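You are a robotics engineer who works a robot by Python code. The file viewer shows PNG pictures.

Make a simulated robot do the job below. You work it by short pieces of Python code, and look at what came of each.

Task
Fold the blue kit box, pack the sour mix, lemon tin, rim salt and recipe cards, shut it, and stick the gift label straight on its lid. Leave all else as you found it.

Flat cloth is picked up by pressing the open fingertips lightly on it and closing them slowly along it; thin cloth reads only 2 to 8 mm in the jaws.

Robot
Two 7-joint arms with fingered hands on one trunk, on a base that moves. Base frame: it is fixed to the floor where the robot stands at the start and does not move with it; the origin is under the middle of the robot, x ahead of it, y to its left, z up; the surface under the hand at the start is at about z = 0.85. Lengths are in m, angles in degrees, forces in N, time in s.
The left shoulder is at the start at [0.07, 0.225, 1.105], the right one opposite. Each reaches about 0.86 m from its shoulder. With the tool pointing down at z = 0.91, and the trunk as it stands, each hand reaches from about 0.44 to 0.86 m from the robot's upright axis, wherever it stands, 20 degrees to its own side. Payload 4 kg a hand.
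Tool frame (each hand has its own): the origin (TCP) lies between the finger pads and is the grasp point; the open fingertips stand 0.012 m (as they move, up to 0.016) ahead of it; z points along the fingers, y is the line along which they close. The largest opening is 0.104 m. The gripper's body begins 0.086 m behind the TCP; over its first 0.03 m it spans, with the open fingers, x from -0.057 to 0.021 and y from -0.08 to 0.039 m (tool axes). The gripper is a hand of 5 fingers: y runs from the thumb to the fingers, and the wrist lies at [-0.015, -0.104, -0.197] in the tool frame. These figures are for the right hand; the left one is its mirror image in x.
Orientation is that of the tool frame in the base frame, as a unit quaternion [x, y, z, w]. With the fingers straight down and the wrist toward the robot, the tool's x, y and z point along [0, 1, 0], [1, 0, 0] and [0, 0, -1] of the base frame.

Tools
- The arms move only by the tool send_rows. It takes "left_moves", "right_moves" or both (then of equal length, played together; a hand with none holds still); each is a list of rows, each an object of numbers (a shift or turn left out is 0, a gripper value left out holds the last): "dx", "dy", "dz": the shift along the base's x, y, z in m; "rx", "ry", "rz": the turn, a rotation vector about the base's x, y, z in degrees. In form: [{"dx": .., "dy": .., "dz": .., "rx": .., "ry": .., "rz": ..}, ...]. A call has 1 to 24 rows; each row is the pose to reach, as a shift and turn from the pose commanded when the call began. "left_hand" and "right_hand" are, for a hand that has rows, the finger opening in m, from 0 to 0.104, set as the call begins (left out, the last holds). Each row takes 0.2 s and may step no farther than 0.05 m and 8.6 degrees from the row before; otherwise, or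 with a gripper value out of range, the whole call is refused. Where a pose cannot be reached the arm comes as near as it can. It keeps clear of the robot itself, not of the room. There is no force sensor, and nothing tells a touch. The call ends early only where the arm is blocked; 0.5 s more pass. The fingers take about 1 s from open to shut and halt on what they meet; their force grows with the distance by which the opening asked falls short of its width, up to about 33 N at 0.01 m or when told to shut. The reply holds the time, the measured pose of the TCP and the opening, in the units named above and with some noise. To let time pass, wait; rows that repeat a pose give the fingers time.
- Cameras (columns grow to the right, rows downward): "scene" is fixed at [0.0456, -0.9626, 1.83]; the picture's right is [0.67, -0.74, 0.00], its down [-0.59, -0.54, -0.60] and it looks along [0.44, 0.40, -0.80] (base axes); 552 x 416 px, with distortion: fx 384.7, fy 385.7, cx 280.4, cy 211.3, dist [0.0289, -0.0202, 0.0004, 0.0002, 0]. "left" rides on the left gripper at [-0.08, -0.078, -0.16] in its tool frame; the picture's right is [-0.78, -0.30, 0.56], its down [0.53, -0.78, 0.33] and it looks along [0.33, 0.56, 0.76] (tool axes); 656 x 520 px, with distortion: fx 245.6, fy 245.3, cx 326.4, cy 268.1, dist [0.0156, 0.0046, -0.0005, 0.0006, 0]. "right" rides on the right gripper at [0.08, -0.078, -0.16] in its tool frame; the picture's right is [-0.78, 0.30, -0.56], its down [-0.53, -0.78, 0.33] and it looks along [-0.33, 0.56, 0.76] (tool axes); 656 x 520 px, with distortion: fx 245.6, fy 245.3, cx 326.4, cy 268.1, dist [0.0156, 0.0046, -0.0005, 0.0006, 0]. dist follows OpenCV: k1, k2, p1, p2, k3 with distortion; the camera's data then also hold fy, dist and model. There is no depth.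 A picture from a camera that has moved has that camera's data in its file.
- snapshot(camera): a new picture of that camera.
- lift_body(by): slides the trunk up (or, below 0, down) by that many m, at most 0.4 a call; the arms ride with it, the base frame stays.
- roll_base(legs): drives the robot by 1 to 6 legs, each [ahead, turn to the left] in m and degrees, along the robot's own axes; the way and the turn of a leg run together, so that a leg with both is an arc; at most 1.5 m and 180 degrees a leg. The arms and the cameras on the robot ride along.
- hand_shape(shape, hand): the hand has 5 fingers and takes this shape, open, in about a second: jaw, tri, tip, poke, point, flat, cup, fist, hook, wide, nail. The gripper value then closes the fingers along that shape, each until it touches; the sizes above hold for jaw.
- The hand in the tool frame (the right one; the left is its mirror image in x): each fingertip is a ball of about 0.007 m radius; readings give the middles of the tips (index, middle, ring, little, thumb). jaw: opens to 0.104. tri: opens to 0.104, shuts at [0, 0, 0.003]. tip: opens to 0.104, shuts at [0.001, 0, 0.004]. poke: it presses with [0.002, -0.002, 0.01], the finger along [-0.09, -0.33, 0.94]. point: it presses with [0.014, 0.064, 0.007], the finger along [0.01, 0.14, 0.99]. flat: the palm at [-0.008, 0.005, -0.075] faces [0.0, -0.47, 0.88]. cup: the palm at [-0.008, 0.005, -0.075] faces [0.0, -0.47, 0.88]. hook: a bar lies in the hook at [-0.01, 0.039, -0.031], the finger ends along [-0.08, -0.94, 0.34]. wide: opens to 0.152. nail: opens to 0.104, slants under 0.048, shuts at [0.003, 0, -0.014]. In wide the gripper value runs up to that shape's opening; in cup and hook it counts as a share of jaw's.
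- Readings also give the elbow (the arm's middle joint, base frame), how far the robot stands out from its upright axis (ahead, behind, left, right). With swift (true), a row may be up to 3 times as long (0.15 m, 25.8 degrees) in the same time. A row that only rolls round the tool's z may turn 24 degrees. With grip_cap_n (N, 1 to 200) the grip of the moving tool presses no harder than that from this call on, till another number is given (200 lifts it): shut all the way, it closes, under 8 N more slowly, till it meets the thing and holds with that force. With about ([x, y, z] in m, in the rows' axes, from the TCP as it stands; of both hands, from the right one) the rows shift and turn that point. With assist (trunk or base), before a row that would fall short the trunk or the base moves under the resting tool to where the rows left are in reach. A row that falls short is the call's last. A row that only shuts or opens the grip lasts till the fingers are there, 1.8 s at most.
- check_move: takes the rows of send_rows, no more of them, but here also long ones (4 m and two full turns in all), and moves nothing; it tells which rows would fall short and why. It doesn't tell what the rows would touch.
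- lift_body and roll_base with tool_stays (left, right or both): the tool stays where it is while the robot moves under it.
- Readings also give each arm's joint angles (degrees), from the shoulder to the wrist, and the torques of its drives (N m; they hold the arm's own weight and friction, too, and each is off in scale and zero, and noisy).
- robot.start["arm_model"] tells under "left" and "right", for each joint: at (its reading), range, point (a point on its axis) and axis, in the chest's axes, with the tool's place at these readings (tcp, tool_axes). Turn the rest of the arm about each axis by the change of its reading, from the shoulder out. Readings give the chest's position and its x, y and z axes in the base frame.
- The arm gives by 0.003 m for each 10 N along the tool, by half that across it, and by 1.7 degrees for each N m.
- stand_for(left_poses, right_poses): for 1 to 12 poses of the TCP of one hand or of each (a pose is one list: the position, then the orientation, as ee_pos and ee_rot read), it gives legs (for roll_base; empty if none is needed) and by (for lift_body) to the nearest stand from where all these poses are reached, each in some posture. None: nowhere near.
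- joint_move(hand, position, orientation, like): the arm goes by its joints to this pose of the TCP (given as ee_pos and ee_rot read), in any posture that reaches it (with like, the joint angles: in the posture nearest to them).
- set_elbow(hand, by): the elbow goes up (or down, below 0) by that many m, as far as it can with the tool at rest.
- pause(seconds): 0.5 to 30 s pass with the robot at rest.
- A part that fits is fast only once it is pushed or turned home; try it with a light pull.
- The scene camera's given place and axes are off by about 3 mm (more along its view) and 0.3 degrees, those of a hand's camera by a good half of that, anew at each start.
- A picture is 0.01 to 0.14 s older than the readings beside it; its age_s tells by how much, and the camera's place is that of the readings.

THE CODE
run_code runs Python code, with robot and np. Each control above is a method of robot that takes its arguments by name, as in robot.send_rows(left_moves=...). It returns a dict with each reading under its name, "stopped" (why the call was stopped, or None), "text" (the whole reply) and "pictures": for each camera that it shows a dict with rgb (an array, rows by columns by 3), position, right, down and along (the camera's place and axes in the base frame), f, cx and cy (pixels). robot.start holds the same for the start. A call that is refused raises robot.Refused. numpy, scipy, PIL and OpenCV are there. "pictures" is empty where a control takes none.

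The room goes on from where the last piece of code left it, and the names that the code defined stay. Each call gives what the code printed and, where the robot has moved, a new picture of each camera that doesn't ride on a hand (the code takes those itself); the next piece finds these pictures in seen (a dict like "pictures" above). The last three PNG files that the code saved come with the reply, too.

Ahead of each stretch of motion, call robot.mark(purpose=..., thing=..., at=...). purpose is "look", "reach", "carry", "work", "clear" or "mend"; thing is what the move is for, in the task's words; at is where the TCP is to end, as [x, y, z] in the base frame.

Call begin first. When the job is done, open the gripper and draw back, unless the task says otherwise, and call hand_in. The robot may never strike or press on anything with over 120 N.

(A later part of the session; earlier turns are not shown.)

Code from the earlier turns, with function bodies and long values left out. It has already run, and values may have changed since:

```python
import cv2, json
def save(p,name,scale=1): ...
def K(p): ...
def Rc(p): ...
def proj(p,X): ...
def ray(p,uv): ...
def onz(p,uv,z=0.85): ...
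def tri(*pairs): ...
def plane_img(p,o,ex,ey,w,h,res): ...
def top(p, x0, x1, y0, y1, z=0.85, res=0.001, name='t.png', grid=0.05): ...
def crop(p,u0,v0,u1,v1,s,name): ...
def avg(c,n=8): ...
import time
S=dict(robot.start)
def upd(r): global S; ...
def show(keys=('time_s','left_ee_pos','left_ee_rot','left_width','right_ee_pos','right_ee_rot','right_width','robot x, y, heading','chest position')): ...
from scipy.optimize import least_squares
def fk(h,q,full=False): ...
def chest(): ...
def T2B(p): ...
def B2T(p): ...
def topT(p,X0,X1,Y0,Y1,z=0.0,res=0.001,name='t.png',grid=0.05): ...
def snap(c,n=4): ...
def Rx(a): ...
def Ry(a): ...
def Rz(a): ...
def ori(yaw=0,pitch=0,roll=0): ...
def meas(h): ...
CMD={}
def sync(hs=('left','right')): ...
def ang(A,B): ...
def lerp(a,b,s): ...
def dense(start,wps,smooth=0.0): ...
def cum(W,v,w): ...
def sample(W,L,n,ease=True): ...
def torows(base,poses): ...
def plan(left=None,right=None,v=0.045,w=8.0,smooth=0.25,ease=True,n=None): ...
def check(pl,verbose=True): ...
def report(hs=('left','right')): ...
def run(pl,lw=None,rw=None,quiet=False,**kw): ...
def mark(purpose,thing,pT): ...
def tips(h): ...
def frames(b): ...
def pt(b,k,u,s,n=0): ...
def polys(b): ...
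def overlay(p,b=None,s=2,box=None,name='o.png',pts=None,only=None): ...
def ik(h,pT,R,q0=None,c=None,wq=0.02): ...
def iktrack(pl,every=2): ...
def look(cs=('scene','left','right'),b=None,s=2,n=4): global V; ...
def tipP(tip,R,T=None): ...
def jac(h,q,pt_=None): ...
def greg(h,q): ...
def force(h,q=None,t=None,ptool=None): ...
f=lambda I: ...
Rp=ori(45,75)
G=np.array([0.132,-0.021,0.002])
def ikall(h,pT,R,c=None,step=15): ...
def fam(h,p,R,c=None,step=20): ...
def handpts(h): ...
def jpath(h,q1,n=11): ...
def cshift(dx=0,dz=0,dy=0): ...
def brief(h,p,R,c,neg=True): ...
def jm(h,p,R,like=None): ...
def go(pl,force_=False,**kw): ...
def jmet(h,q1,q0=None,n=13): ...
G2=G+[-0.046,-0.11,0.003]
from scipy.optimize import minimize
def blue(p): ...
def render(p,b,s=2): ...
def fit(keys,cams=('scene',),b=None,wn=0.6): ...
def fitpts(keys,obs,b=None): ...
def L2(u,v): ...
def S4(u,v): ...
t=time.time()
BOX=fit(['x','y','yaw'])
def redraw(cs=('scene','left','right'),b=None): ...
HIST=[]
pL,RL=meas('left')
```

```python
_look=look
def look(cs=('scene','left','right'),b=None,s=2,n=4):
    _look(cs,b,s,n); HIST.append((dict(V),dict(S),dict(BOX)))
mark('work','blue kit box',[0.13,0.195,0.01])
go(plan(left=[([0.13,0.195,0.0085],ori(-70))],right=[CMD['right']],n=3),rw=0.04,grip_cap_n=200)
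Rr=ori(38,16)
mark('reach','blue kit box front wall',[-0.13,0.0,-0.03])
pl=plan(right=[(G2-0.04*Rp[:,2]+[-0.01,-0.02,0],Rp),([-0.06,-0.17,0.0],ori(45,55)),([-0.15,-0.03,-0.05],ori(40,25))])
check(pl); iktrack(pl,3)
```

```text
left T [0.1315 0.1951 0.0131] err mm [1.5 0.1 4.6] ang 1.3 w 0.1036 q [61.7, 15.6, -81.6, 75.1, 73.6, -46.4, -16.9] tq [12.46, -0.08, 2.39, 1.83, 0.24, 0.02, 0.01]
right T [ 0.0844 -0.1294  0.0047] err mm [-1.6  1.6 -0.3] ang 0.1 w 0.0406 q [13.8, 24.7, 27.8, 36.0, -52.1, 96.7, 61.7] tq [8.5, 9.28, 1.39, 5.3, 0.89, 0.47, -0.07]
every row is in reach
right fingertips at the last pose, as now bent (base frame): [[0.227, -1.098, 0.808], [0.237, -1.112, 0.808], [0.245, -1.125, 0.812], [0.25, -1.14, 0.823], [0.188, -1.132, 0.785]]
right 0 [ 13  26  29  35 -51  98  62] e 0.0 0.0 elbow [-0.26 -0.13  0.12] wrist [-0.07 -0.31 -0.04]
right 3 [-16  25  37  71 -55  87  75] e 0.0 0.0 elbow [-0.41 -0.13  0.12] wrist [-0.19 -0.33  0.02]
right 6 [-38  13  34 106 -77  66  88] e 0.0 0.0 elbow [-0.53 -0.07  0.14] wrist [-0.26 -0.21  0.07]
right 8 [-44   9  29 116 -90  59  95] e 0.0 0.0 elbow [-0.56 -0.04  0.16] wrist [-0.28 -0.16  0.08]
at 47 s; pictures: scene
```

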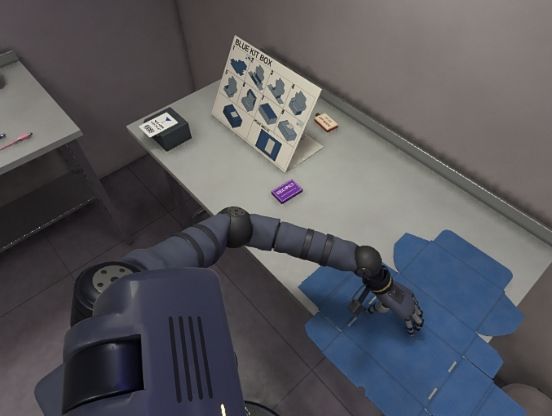

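```python
TIPF=np.array([-0.0109,0.1072,-0.0192]); Rr=ori(38,16)
e=tipP([-0.07,0.12,-0.018],Rr); print(e[0])
mark('reach','blue kit box front wall',e[0])
pl=plan(right=[(G2-0.04*Rp[:,2]+[-0.01,-0.02,0],Rp),([-0.07,-0.17,-0.01],ori(45,55)),([-0.15,-0.05,-0.055],ori(40,25)),e])
go(pl)
upd(robot.hand_shape(shape='flat',hand='right'))
def arcF(phi,r=0.06,u=-0.025,off=0.0125):
    b=dict(BOX); b['F']=phi; return pt(b,'F',u,r,-off)
ps=[tipP([-0.05,0.118,-0.016],Rr),tipP([-0.036,0.117,-0.012],Rr)]+[tipP(arcF(a),Rr) for a in list(range(10,116,12))+[118,120]]
check({'right':ps}); print(tips('right')); print(np.round([arcF(a) for a in (10,45,90,120)],3))
```

```text
[-0.15374271  0.06840532 -0.06600455]
right T [-0.1523  0.0699 -0.0677] err mm [ 1.4  1.5 -1.7] ang 0.4 w 0.0406 q [-47.5, 13.1, 5.8, 126.2, -123.0, 39.4, 122.1] tq [-4.07, 1.86, 1.45, 6.68, 0.6, -0.61, -0.1]
every row is in reach
right fingertips at the last pose, as now bent (base frame): [[0.4, -0.978, 0.908], [0.421, -0.991, 0.907], [0.422, -1.015, 0.905], [0.413, -1.047, 0.91], [0.344, -0.973, 0.921]]
[[-0.09490952  0.12807023 -0.02198265]
 [-0.07155659  0.11745873 -0.02143801]
 [-0.0682618   0.09443597 -0.02441068]
 [-0.07525565  0.06068647 -0.0187479 ]
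 [-0.15032847  0.1277903  -0.00888297]]
[[-0.03   0.116  0.   ]
 [-0.02   0.116  0.036]
 [ 0.019  0.117  0.062]
 [ 0.051  0.119  0.06 ]]
at 50 s; pictures: scene
```

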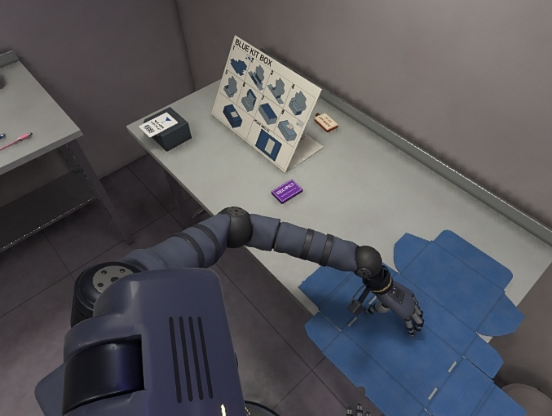

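```python
mark('work','blue kit box front wall',ps[-1][0])
go({'right':ps}); print(force('right'),force('left'),S['right_fingertips'])
BOX['F']=120
look(('scene','left','right'),BOX)
```

```text
right T [-0.0329  0.0661  0.0121] err mm [ 0.2 -1.  -0.1] ang 0.4 w 0.0959 q [-22.8, 14.2, 7.2, 129.1, -133.8, 61.8, 143.6] tq [2.81, 2.44, 2.07, 7.06, 0.54, -1.49, -0.03]
[-3.   0.3 -1.9] [ 1.5 -1.1  8.5] [[0.0125, 0.0967, -0.025], [-0.0109, 0.1062, -0.0189], [-0.0314, 0.0993, -0.0261], [-0.054, 0.0741, -0.0331], [0.04, 0.0574, -0.0467]]
at 53 s; pictures: scene, scene.png, left.png, right.png
```

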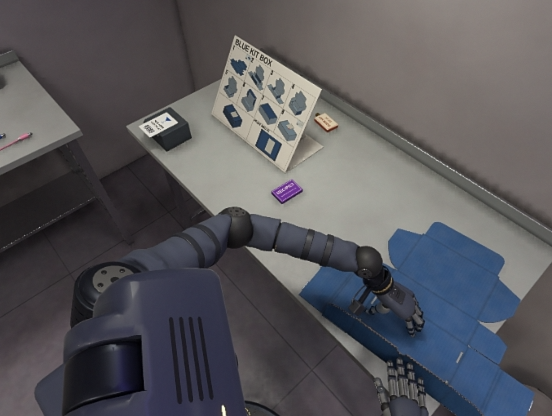

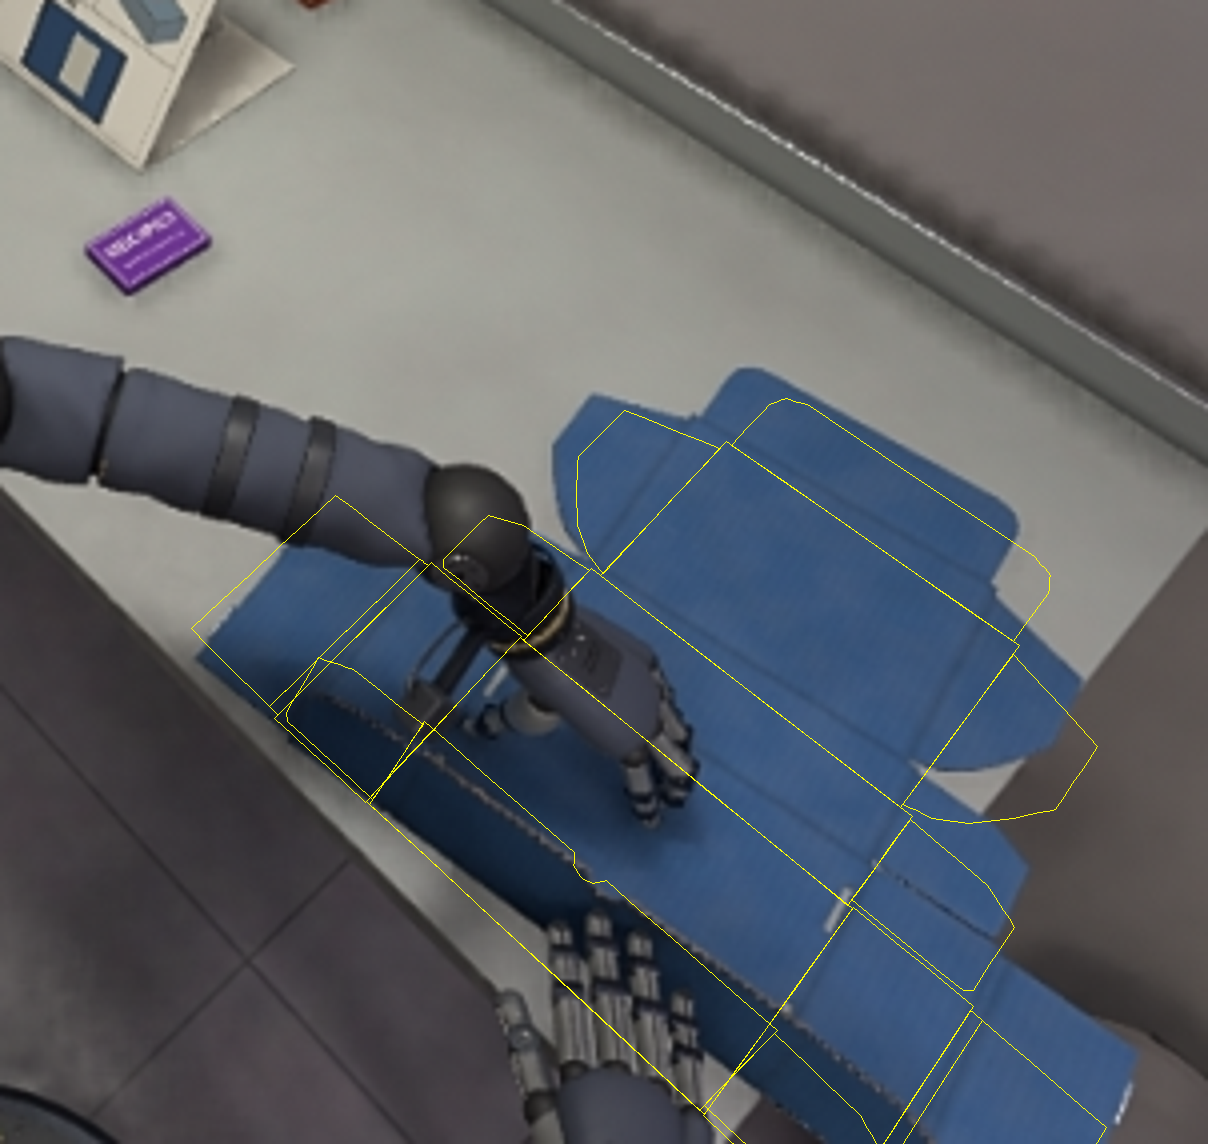

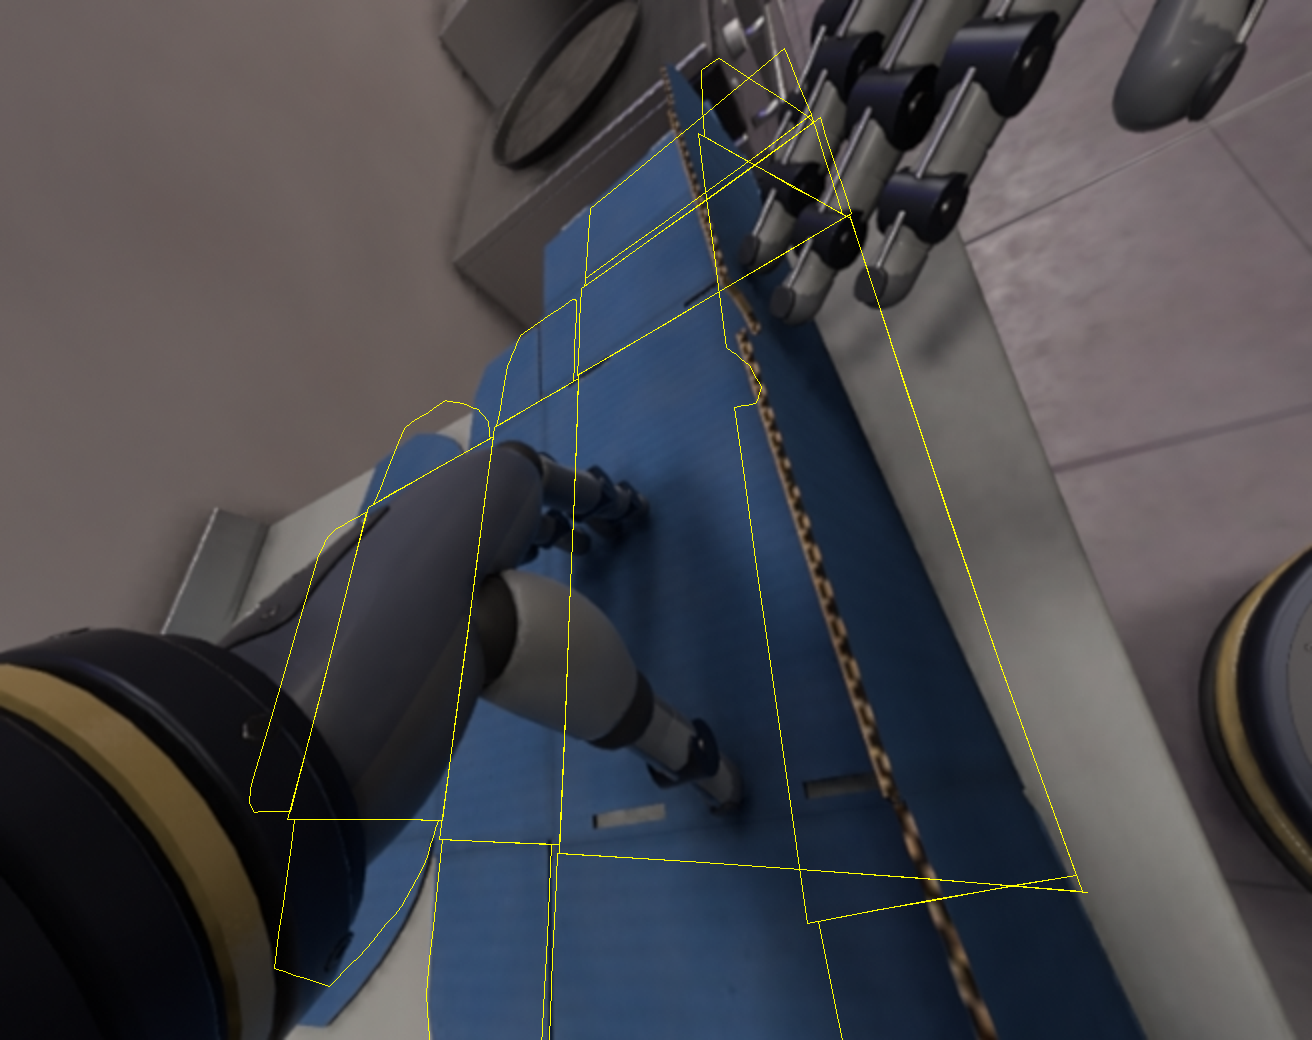

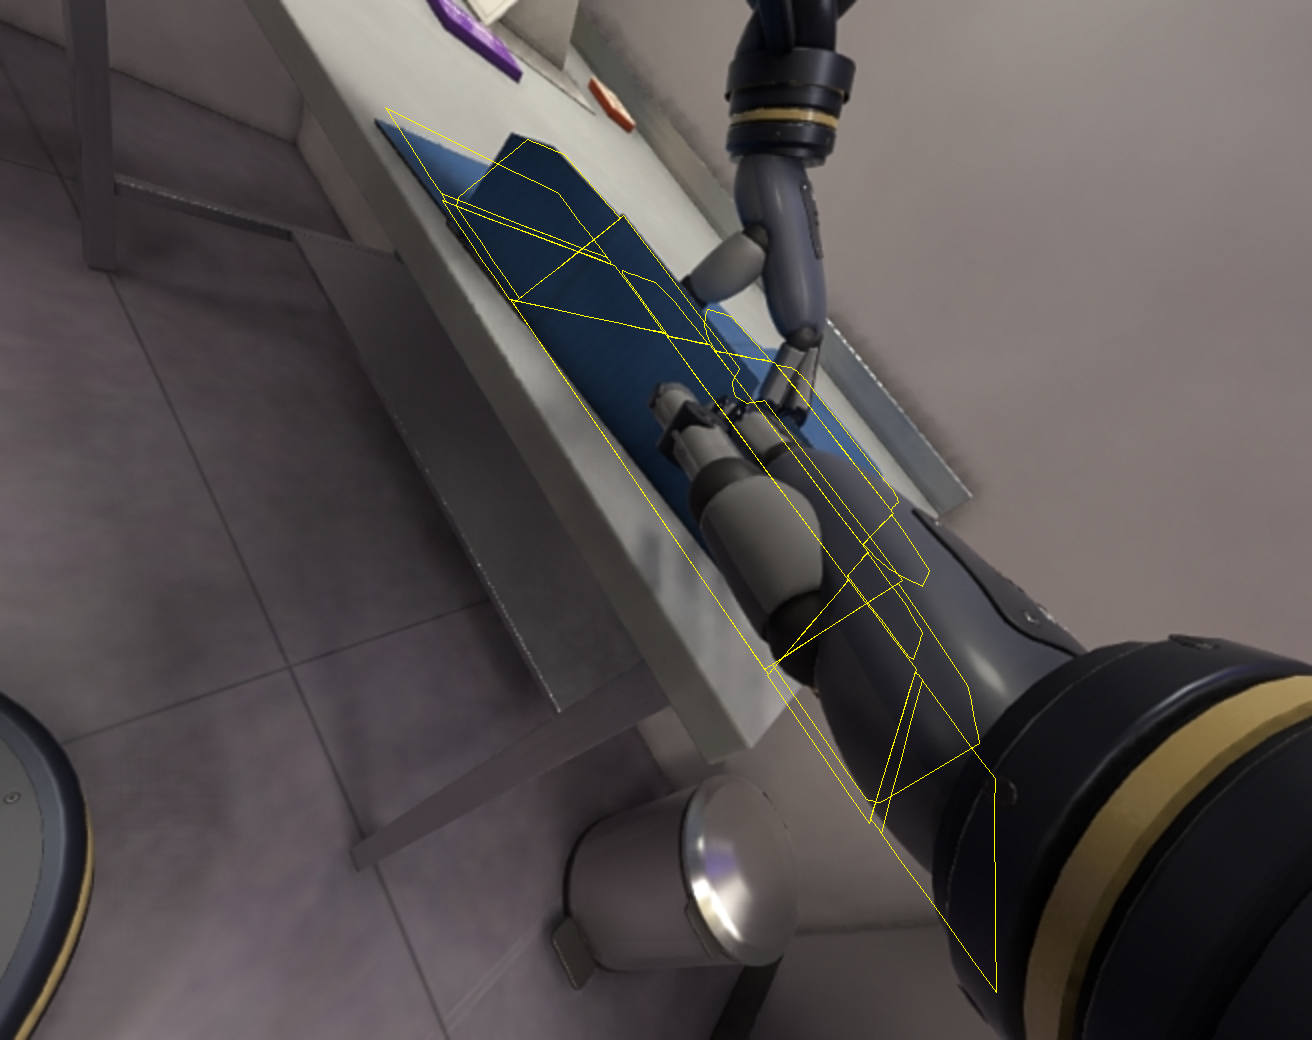

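```python
b=dict(BOX); b.update(x=0.13,y=0.145,yaw=9,F=100)
BOX=fit(['x','y','yaw','F'],b=b)
b2=fit(['x','y','yaw','F','z','rx','ry'],('scene','left','right'),b=BOX)
redraw(b=b2)
```

```text
{'x': 0.1312, 'y': 0.1396, 'yaw': 9.0, 'F': 107.4} 6304
{'x': 0.1303, 'y': 0.14, 'yaw': 8.7, 'F': 112.2, 'z': 0.0015, 'rx': -0.3, 'ry': 0.5} 15709
at 53 s; pictures: scene.png, left.png, right.png
```

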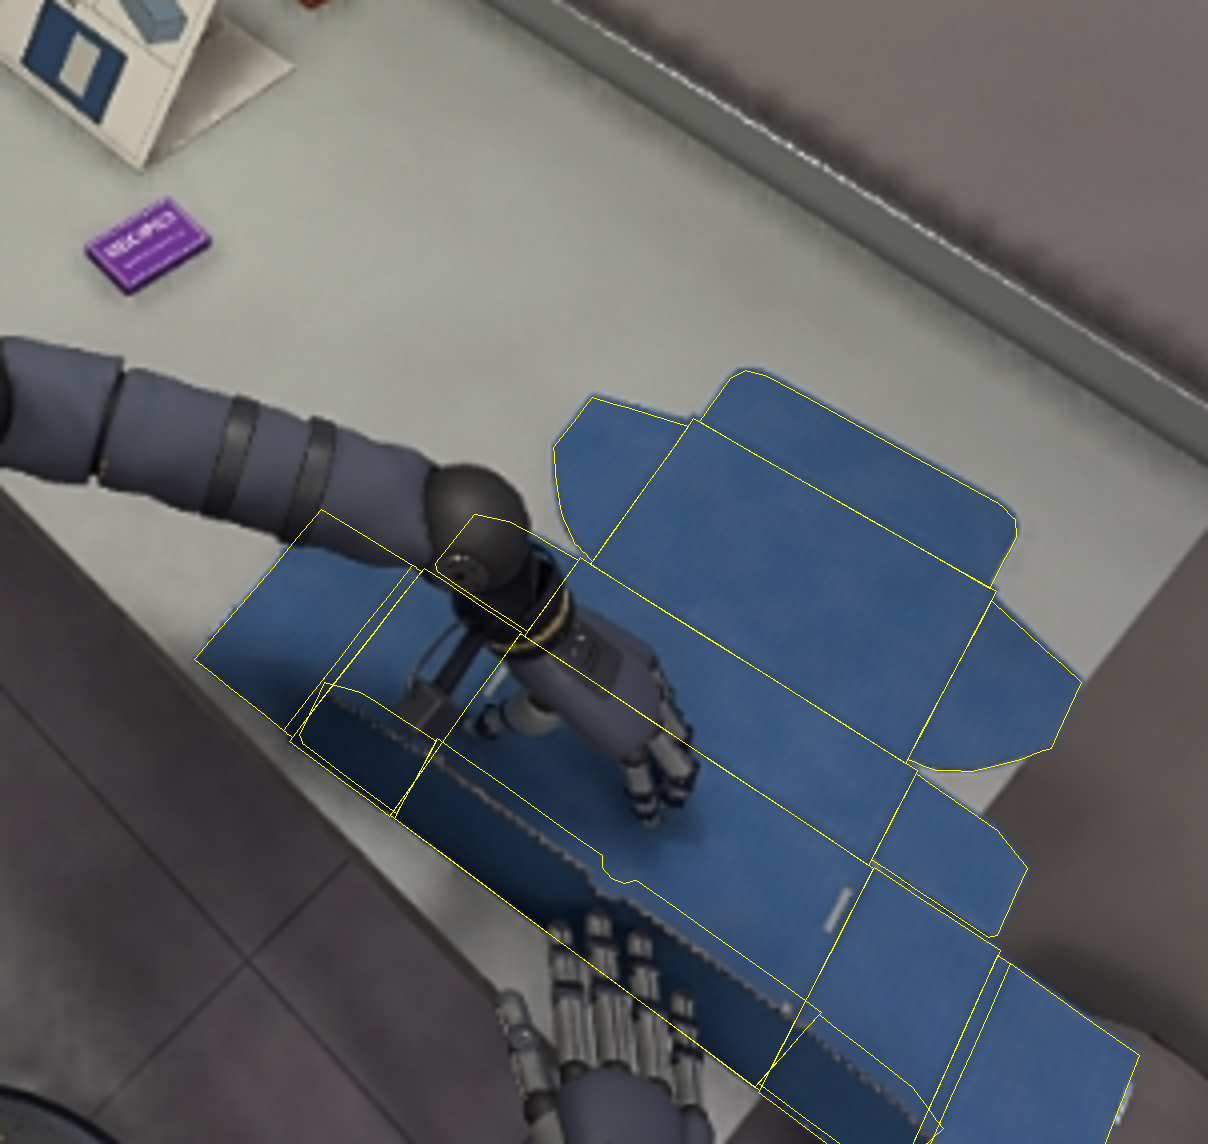

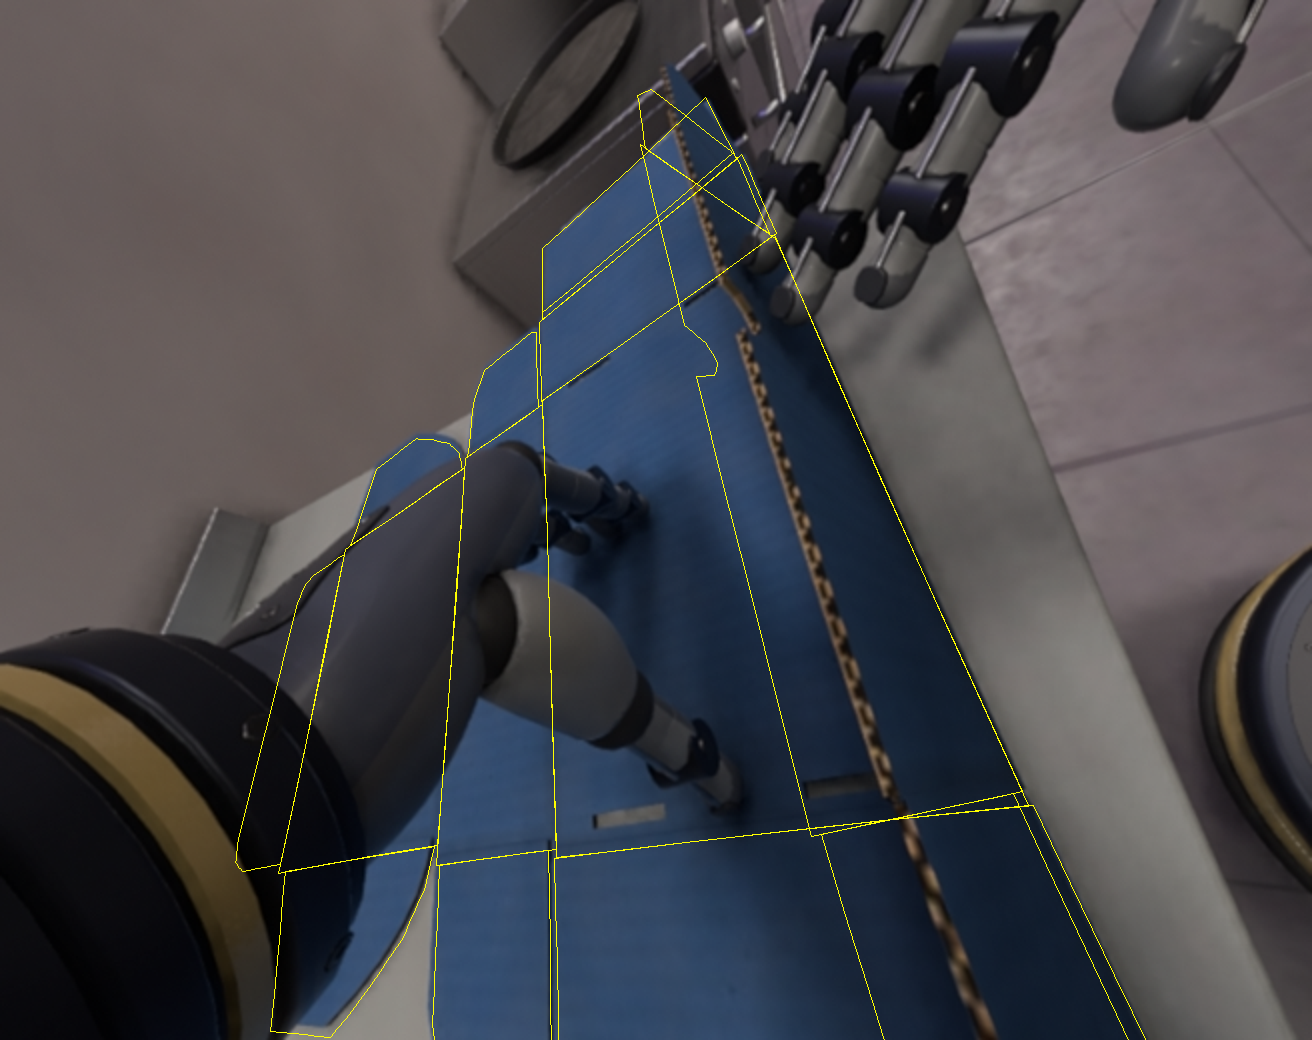

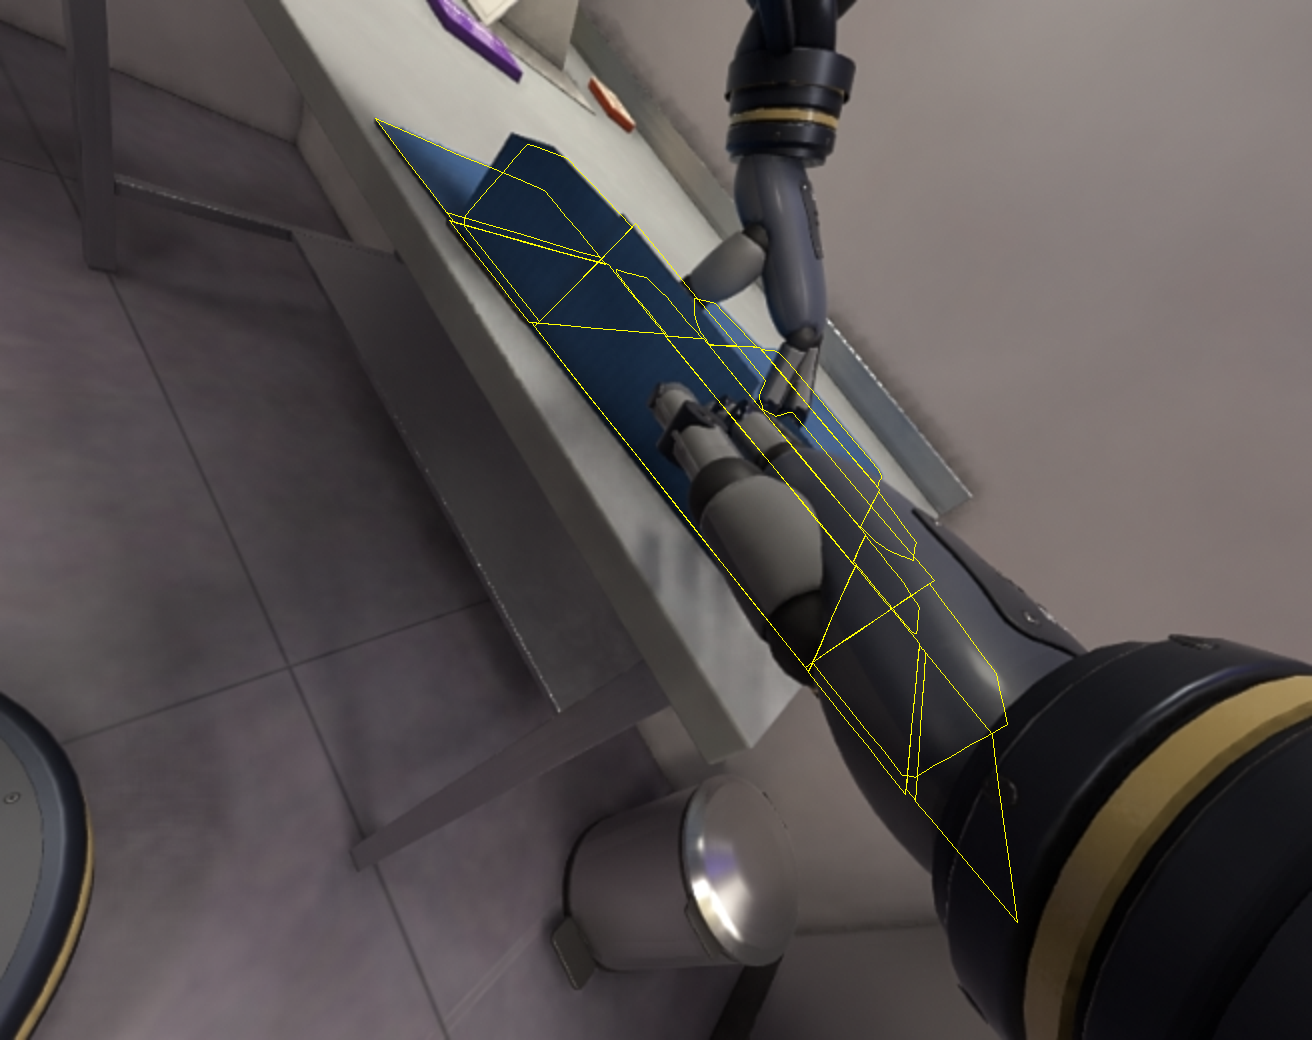

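```python
BOX.update(x=0.131,y=0.1398,yaw=8.9)
BOX=fitpts(['F'],[('left','F',0.1225,0.0785,L2(892,795)),('left','F',0.011,0.0785,L2(740,335)),('right','F',0.1225,0.0785,L2(623,213)),('scene','F',0.1225,0.0785,S4(435,755))])
ps=[tipP(arcF(a,u=u),Rr) for a,u in ((88,-0.018),(72,-0.005),(56,0.015),(45,0.035),(42,0.04))]
mark('work','blue kit box front wall',ps[-1][0])
go({'right':ps}); print(force('right'),force('left'))
look(('scene','left'),BOX)
```

```text
{'F': 100.9} [ 2.1 14.3 -2.  -0.3  2.2 -1.8 -2.   0. ]
right T [-0.0909  0.1061 -0.0153] err mm [ 0.9 -0.8 -0.2] ang 0.1 w 0.0959 q [-34.9, 11.4, 0.3, 132.4, -140.7, 51.5, 142.0] tq [-1.31, 1.51, 1.04, 6.93, 0.59, -0.94, -0.11]
[-0.4  0.6 -1.2] [ 0.6 -1.8  8.6]
at 55 s; pictures: scene, scene.png, left.png
```

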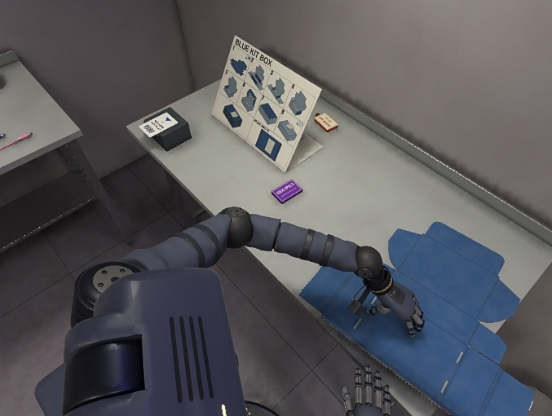

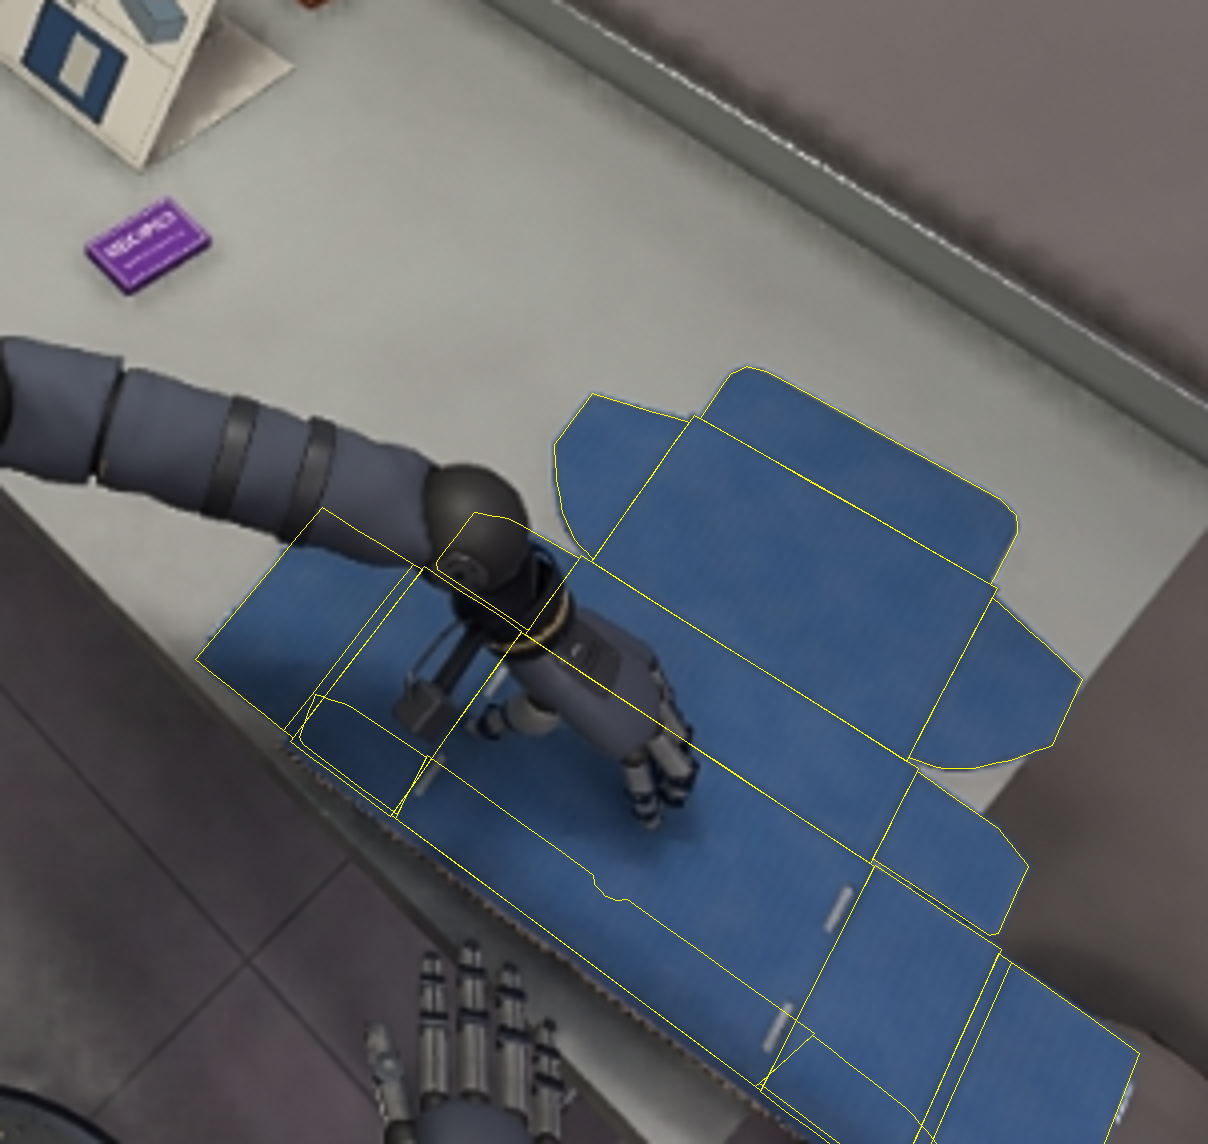

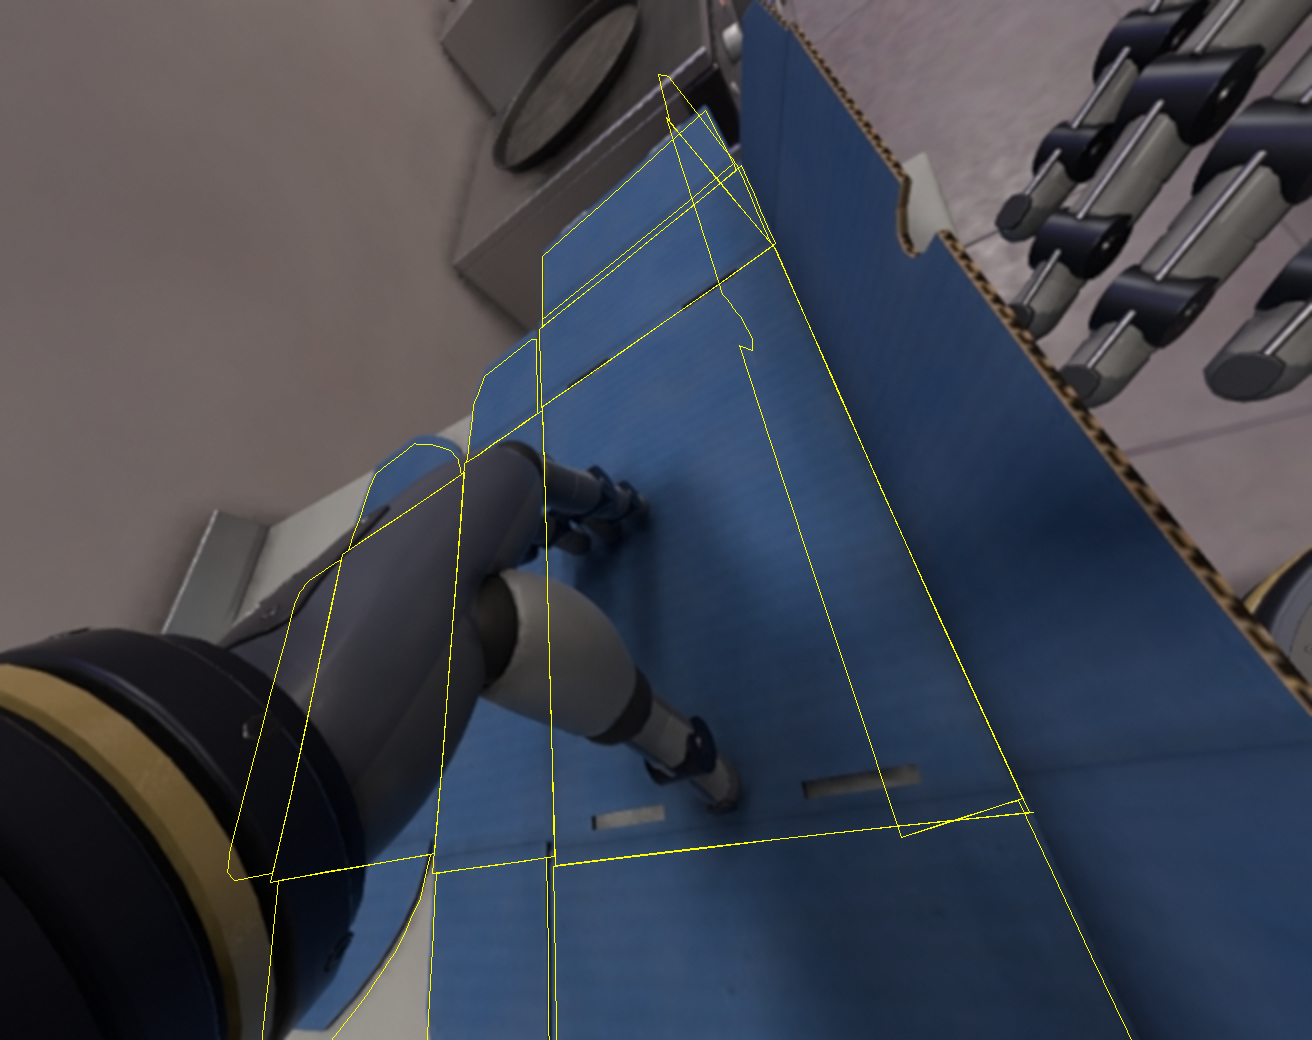

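```python
BOX=fitpts(['F'],[('left','F',0.011,0.0785,L2(942,235)),('left','F',-0.011,0.0785,L2(903,178)),('left','F',-0.1225,0.0785,L2(790,28))])
redraw(('right',)); print(tips('left'))
```

```text
{'F': 64.3} [ 1.   3.9  2.   7.2 -0.3  0. ]
[[0.14453458 0.13553026 0.01277153]
 [0.16090627 0.14056493 0.01064788]
 [0.17835461 0.14549633 0.01513863]
 [0.19161783 0.15390541 0.03392624]
 [0.11086248 0.24840734 0.01137316]]
at 55 s; pictures: right.png
```

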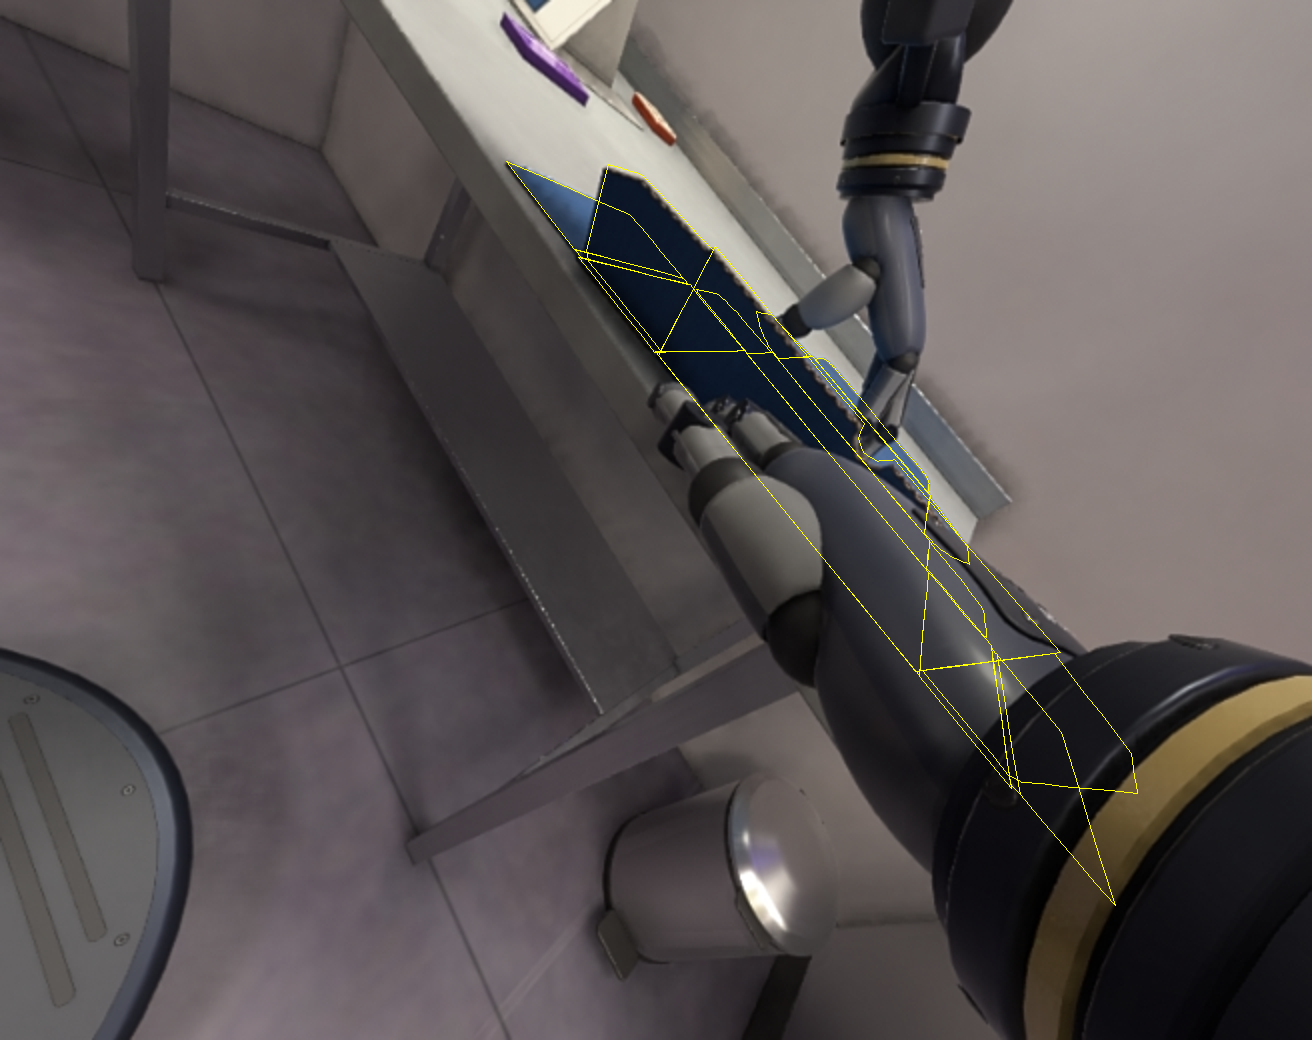

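```python
FLATR=np.array([[0.0106,0.0933,-0.0209],[-0.0109,0.1072,-0.0192],[-0.0326,0.0986,-0.0246],[-0.0535,0.0731,-0.0326],[0.0407,0.0559,-0.0476]])
def touch(k,angs,u,s,R,TT,ref=1,gap=0.0,side=-1,use=None,b=None):
    "TCP pose so that tip ref is over (u,s) of panel k and the leading tip touches its outer (side=-1) or inner face"
    bb=dict(BOX if b is None else b); bb.update(angs); o,Rk,_=frames(bb)[k]; n=Rk[:,2]*side
    T=TT@R.T; U=T if use is None else T[use]
    lead=((U-T[ref])@n).min()
    tip=o+Rk@np.array([u,s,0])+n*(0.0085+gap-lead)
    return tip-T[ref],R
Rr2=ori(42,14)
ps=[touch('F',dict(F=a),0.045,0.061,lerp((np.zeros(3),Rr),(np.zeros(3),Rr2),min(1,(i+1)/4))[1],FLATR) for i,a in enumerate((58,68,80,92,104,116,126,131,133))]
lp=[(np.array([0.13,0.195,0.006]),ori(-70))]*len(ps)
mark('work','blue kit box front wall',ps[-1][0])
go({'right':ps,'left':lp}); print(force('right'),force('left'))
BOX['F']=132
look(('scene','left'),BOX)
```

```text
right T [-0.0043  0.1174  0.0109] err mm [-1.2 -1.2  2.6] ang 0.9 w 0.0959 q [-13.2, 12.7, -2.7, 125.0, -141.4, 65.5, 148.0] tq [3.91, 0.97, 1.77, 6.03, 0.17, -1.07, -0.01]
left T [0.1311 0.1925 0.0132] err mm [ 1.1 -2.5  7.2] ang 1.7 w 0.0983 q [61.5, 15.5, -81.5, 74.9, 73.6, -45.9, -17.1] tq [10.73, 0.07, 1.35, 0.26, 0.06, -0.87, -0.07]
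[-2.5  0.3  0.8] [ 1.  -0.4 12.3]
at 57 s; pictures: scene, scene.png, left.png
```

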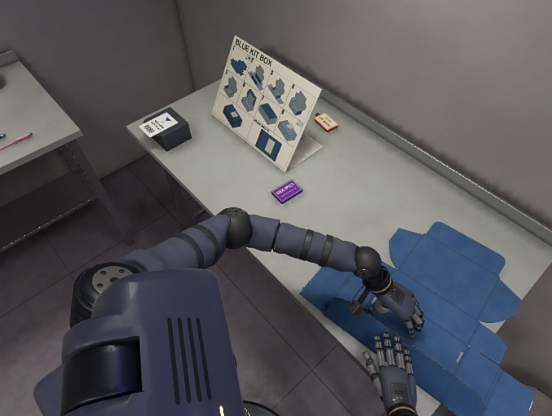

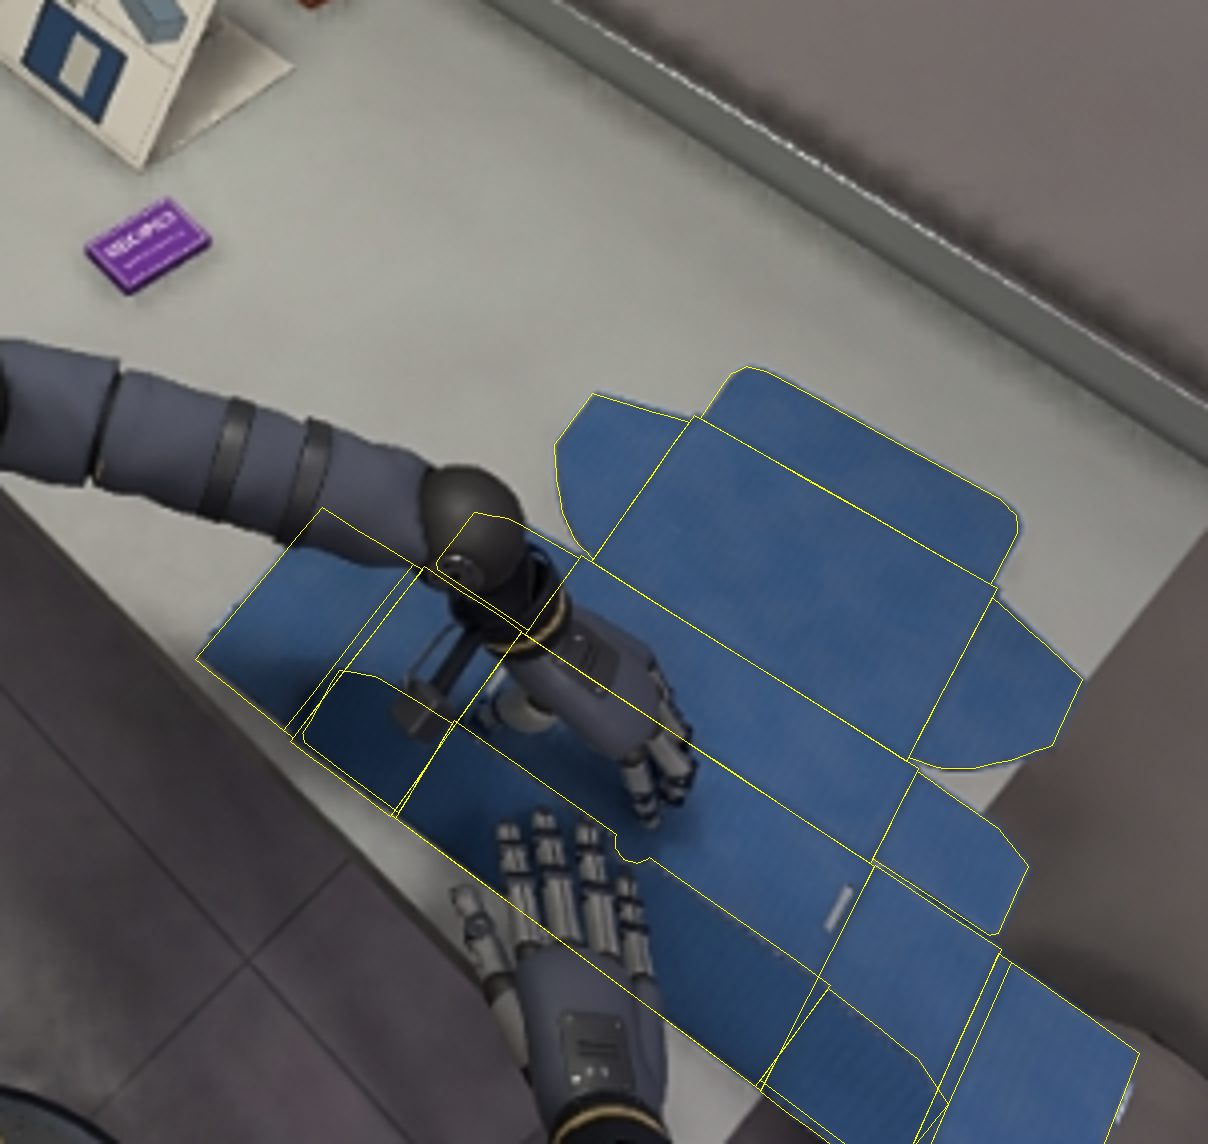

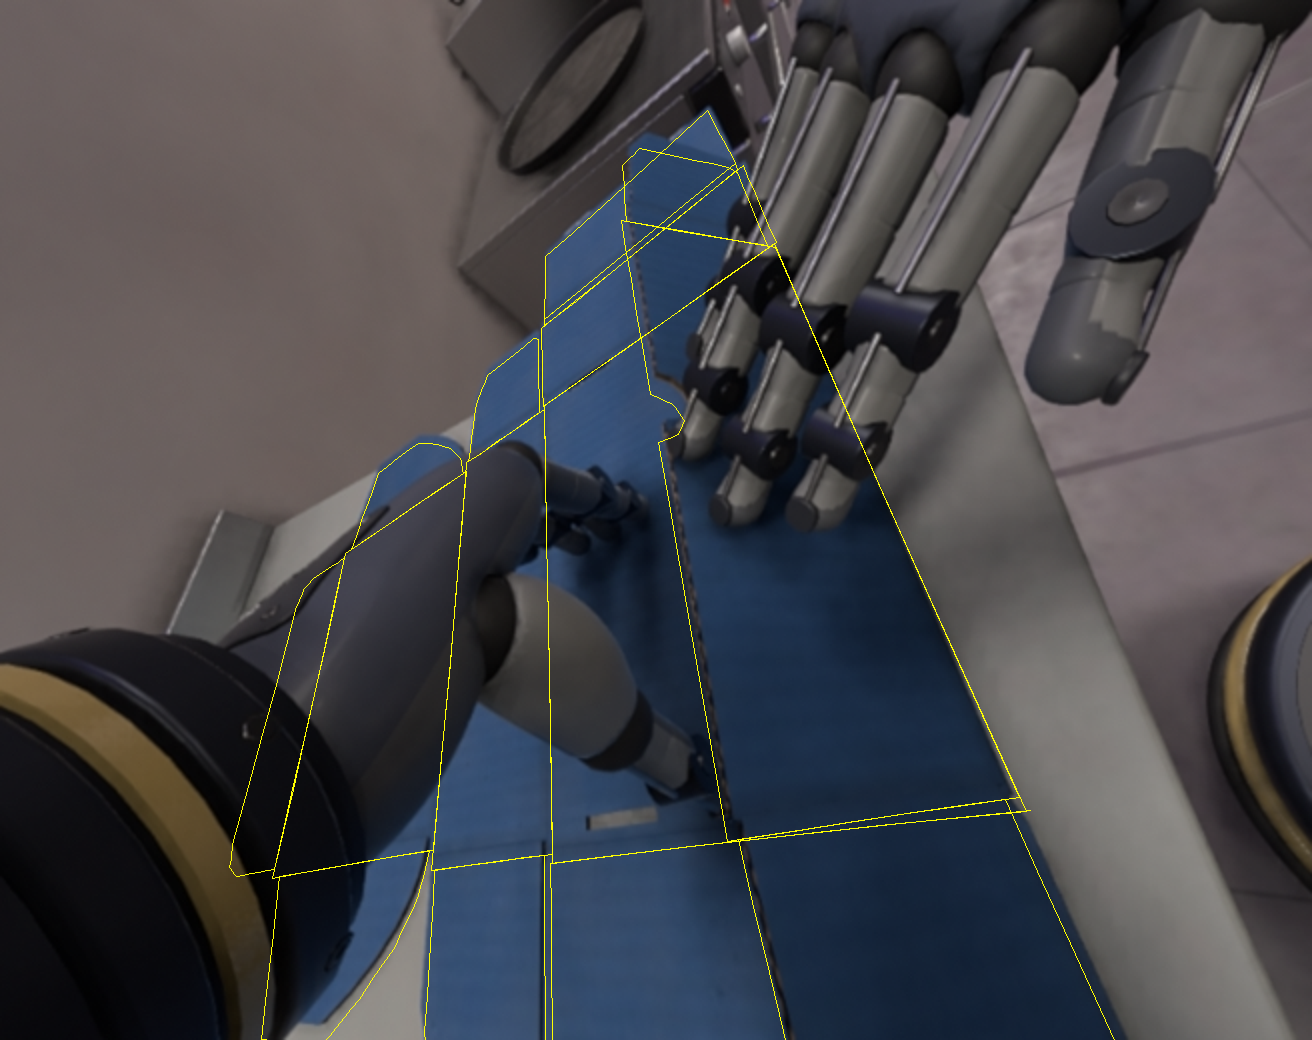

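```python
ps=[touch('F',dict(F=a),u,0.061,Rr2,FLATR) for a,u in ((122,0.045),(105,0.045),(88,0.04),(72,0.03),(66,0.025))]
mark('clear','blue kit box front wall',ps[-1][0])
go({'right':ps})
BOX['F']=90
look(('scene','left'),BOX)
```

```text
right T [-0.0717  0.0878  0.0077] err mm [-0.7  0.  -0.1] ang 0.4 w 0.0959 q [-27.9, 16.7, 3.2, 133.1, -135.6, 60.5, 144.5] tq [0.9, 1.64, 1.28, 7.06, 0.47, -0.85, -0.04]
at 59 s; pictures: scene, scene.png, left.png
```

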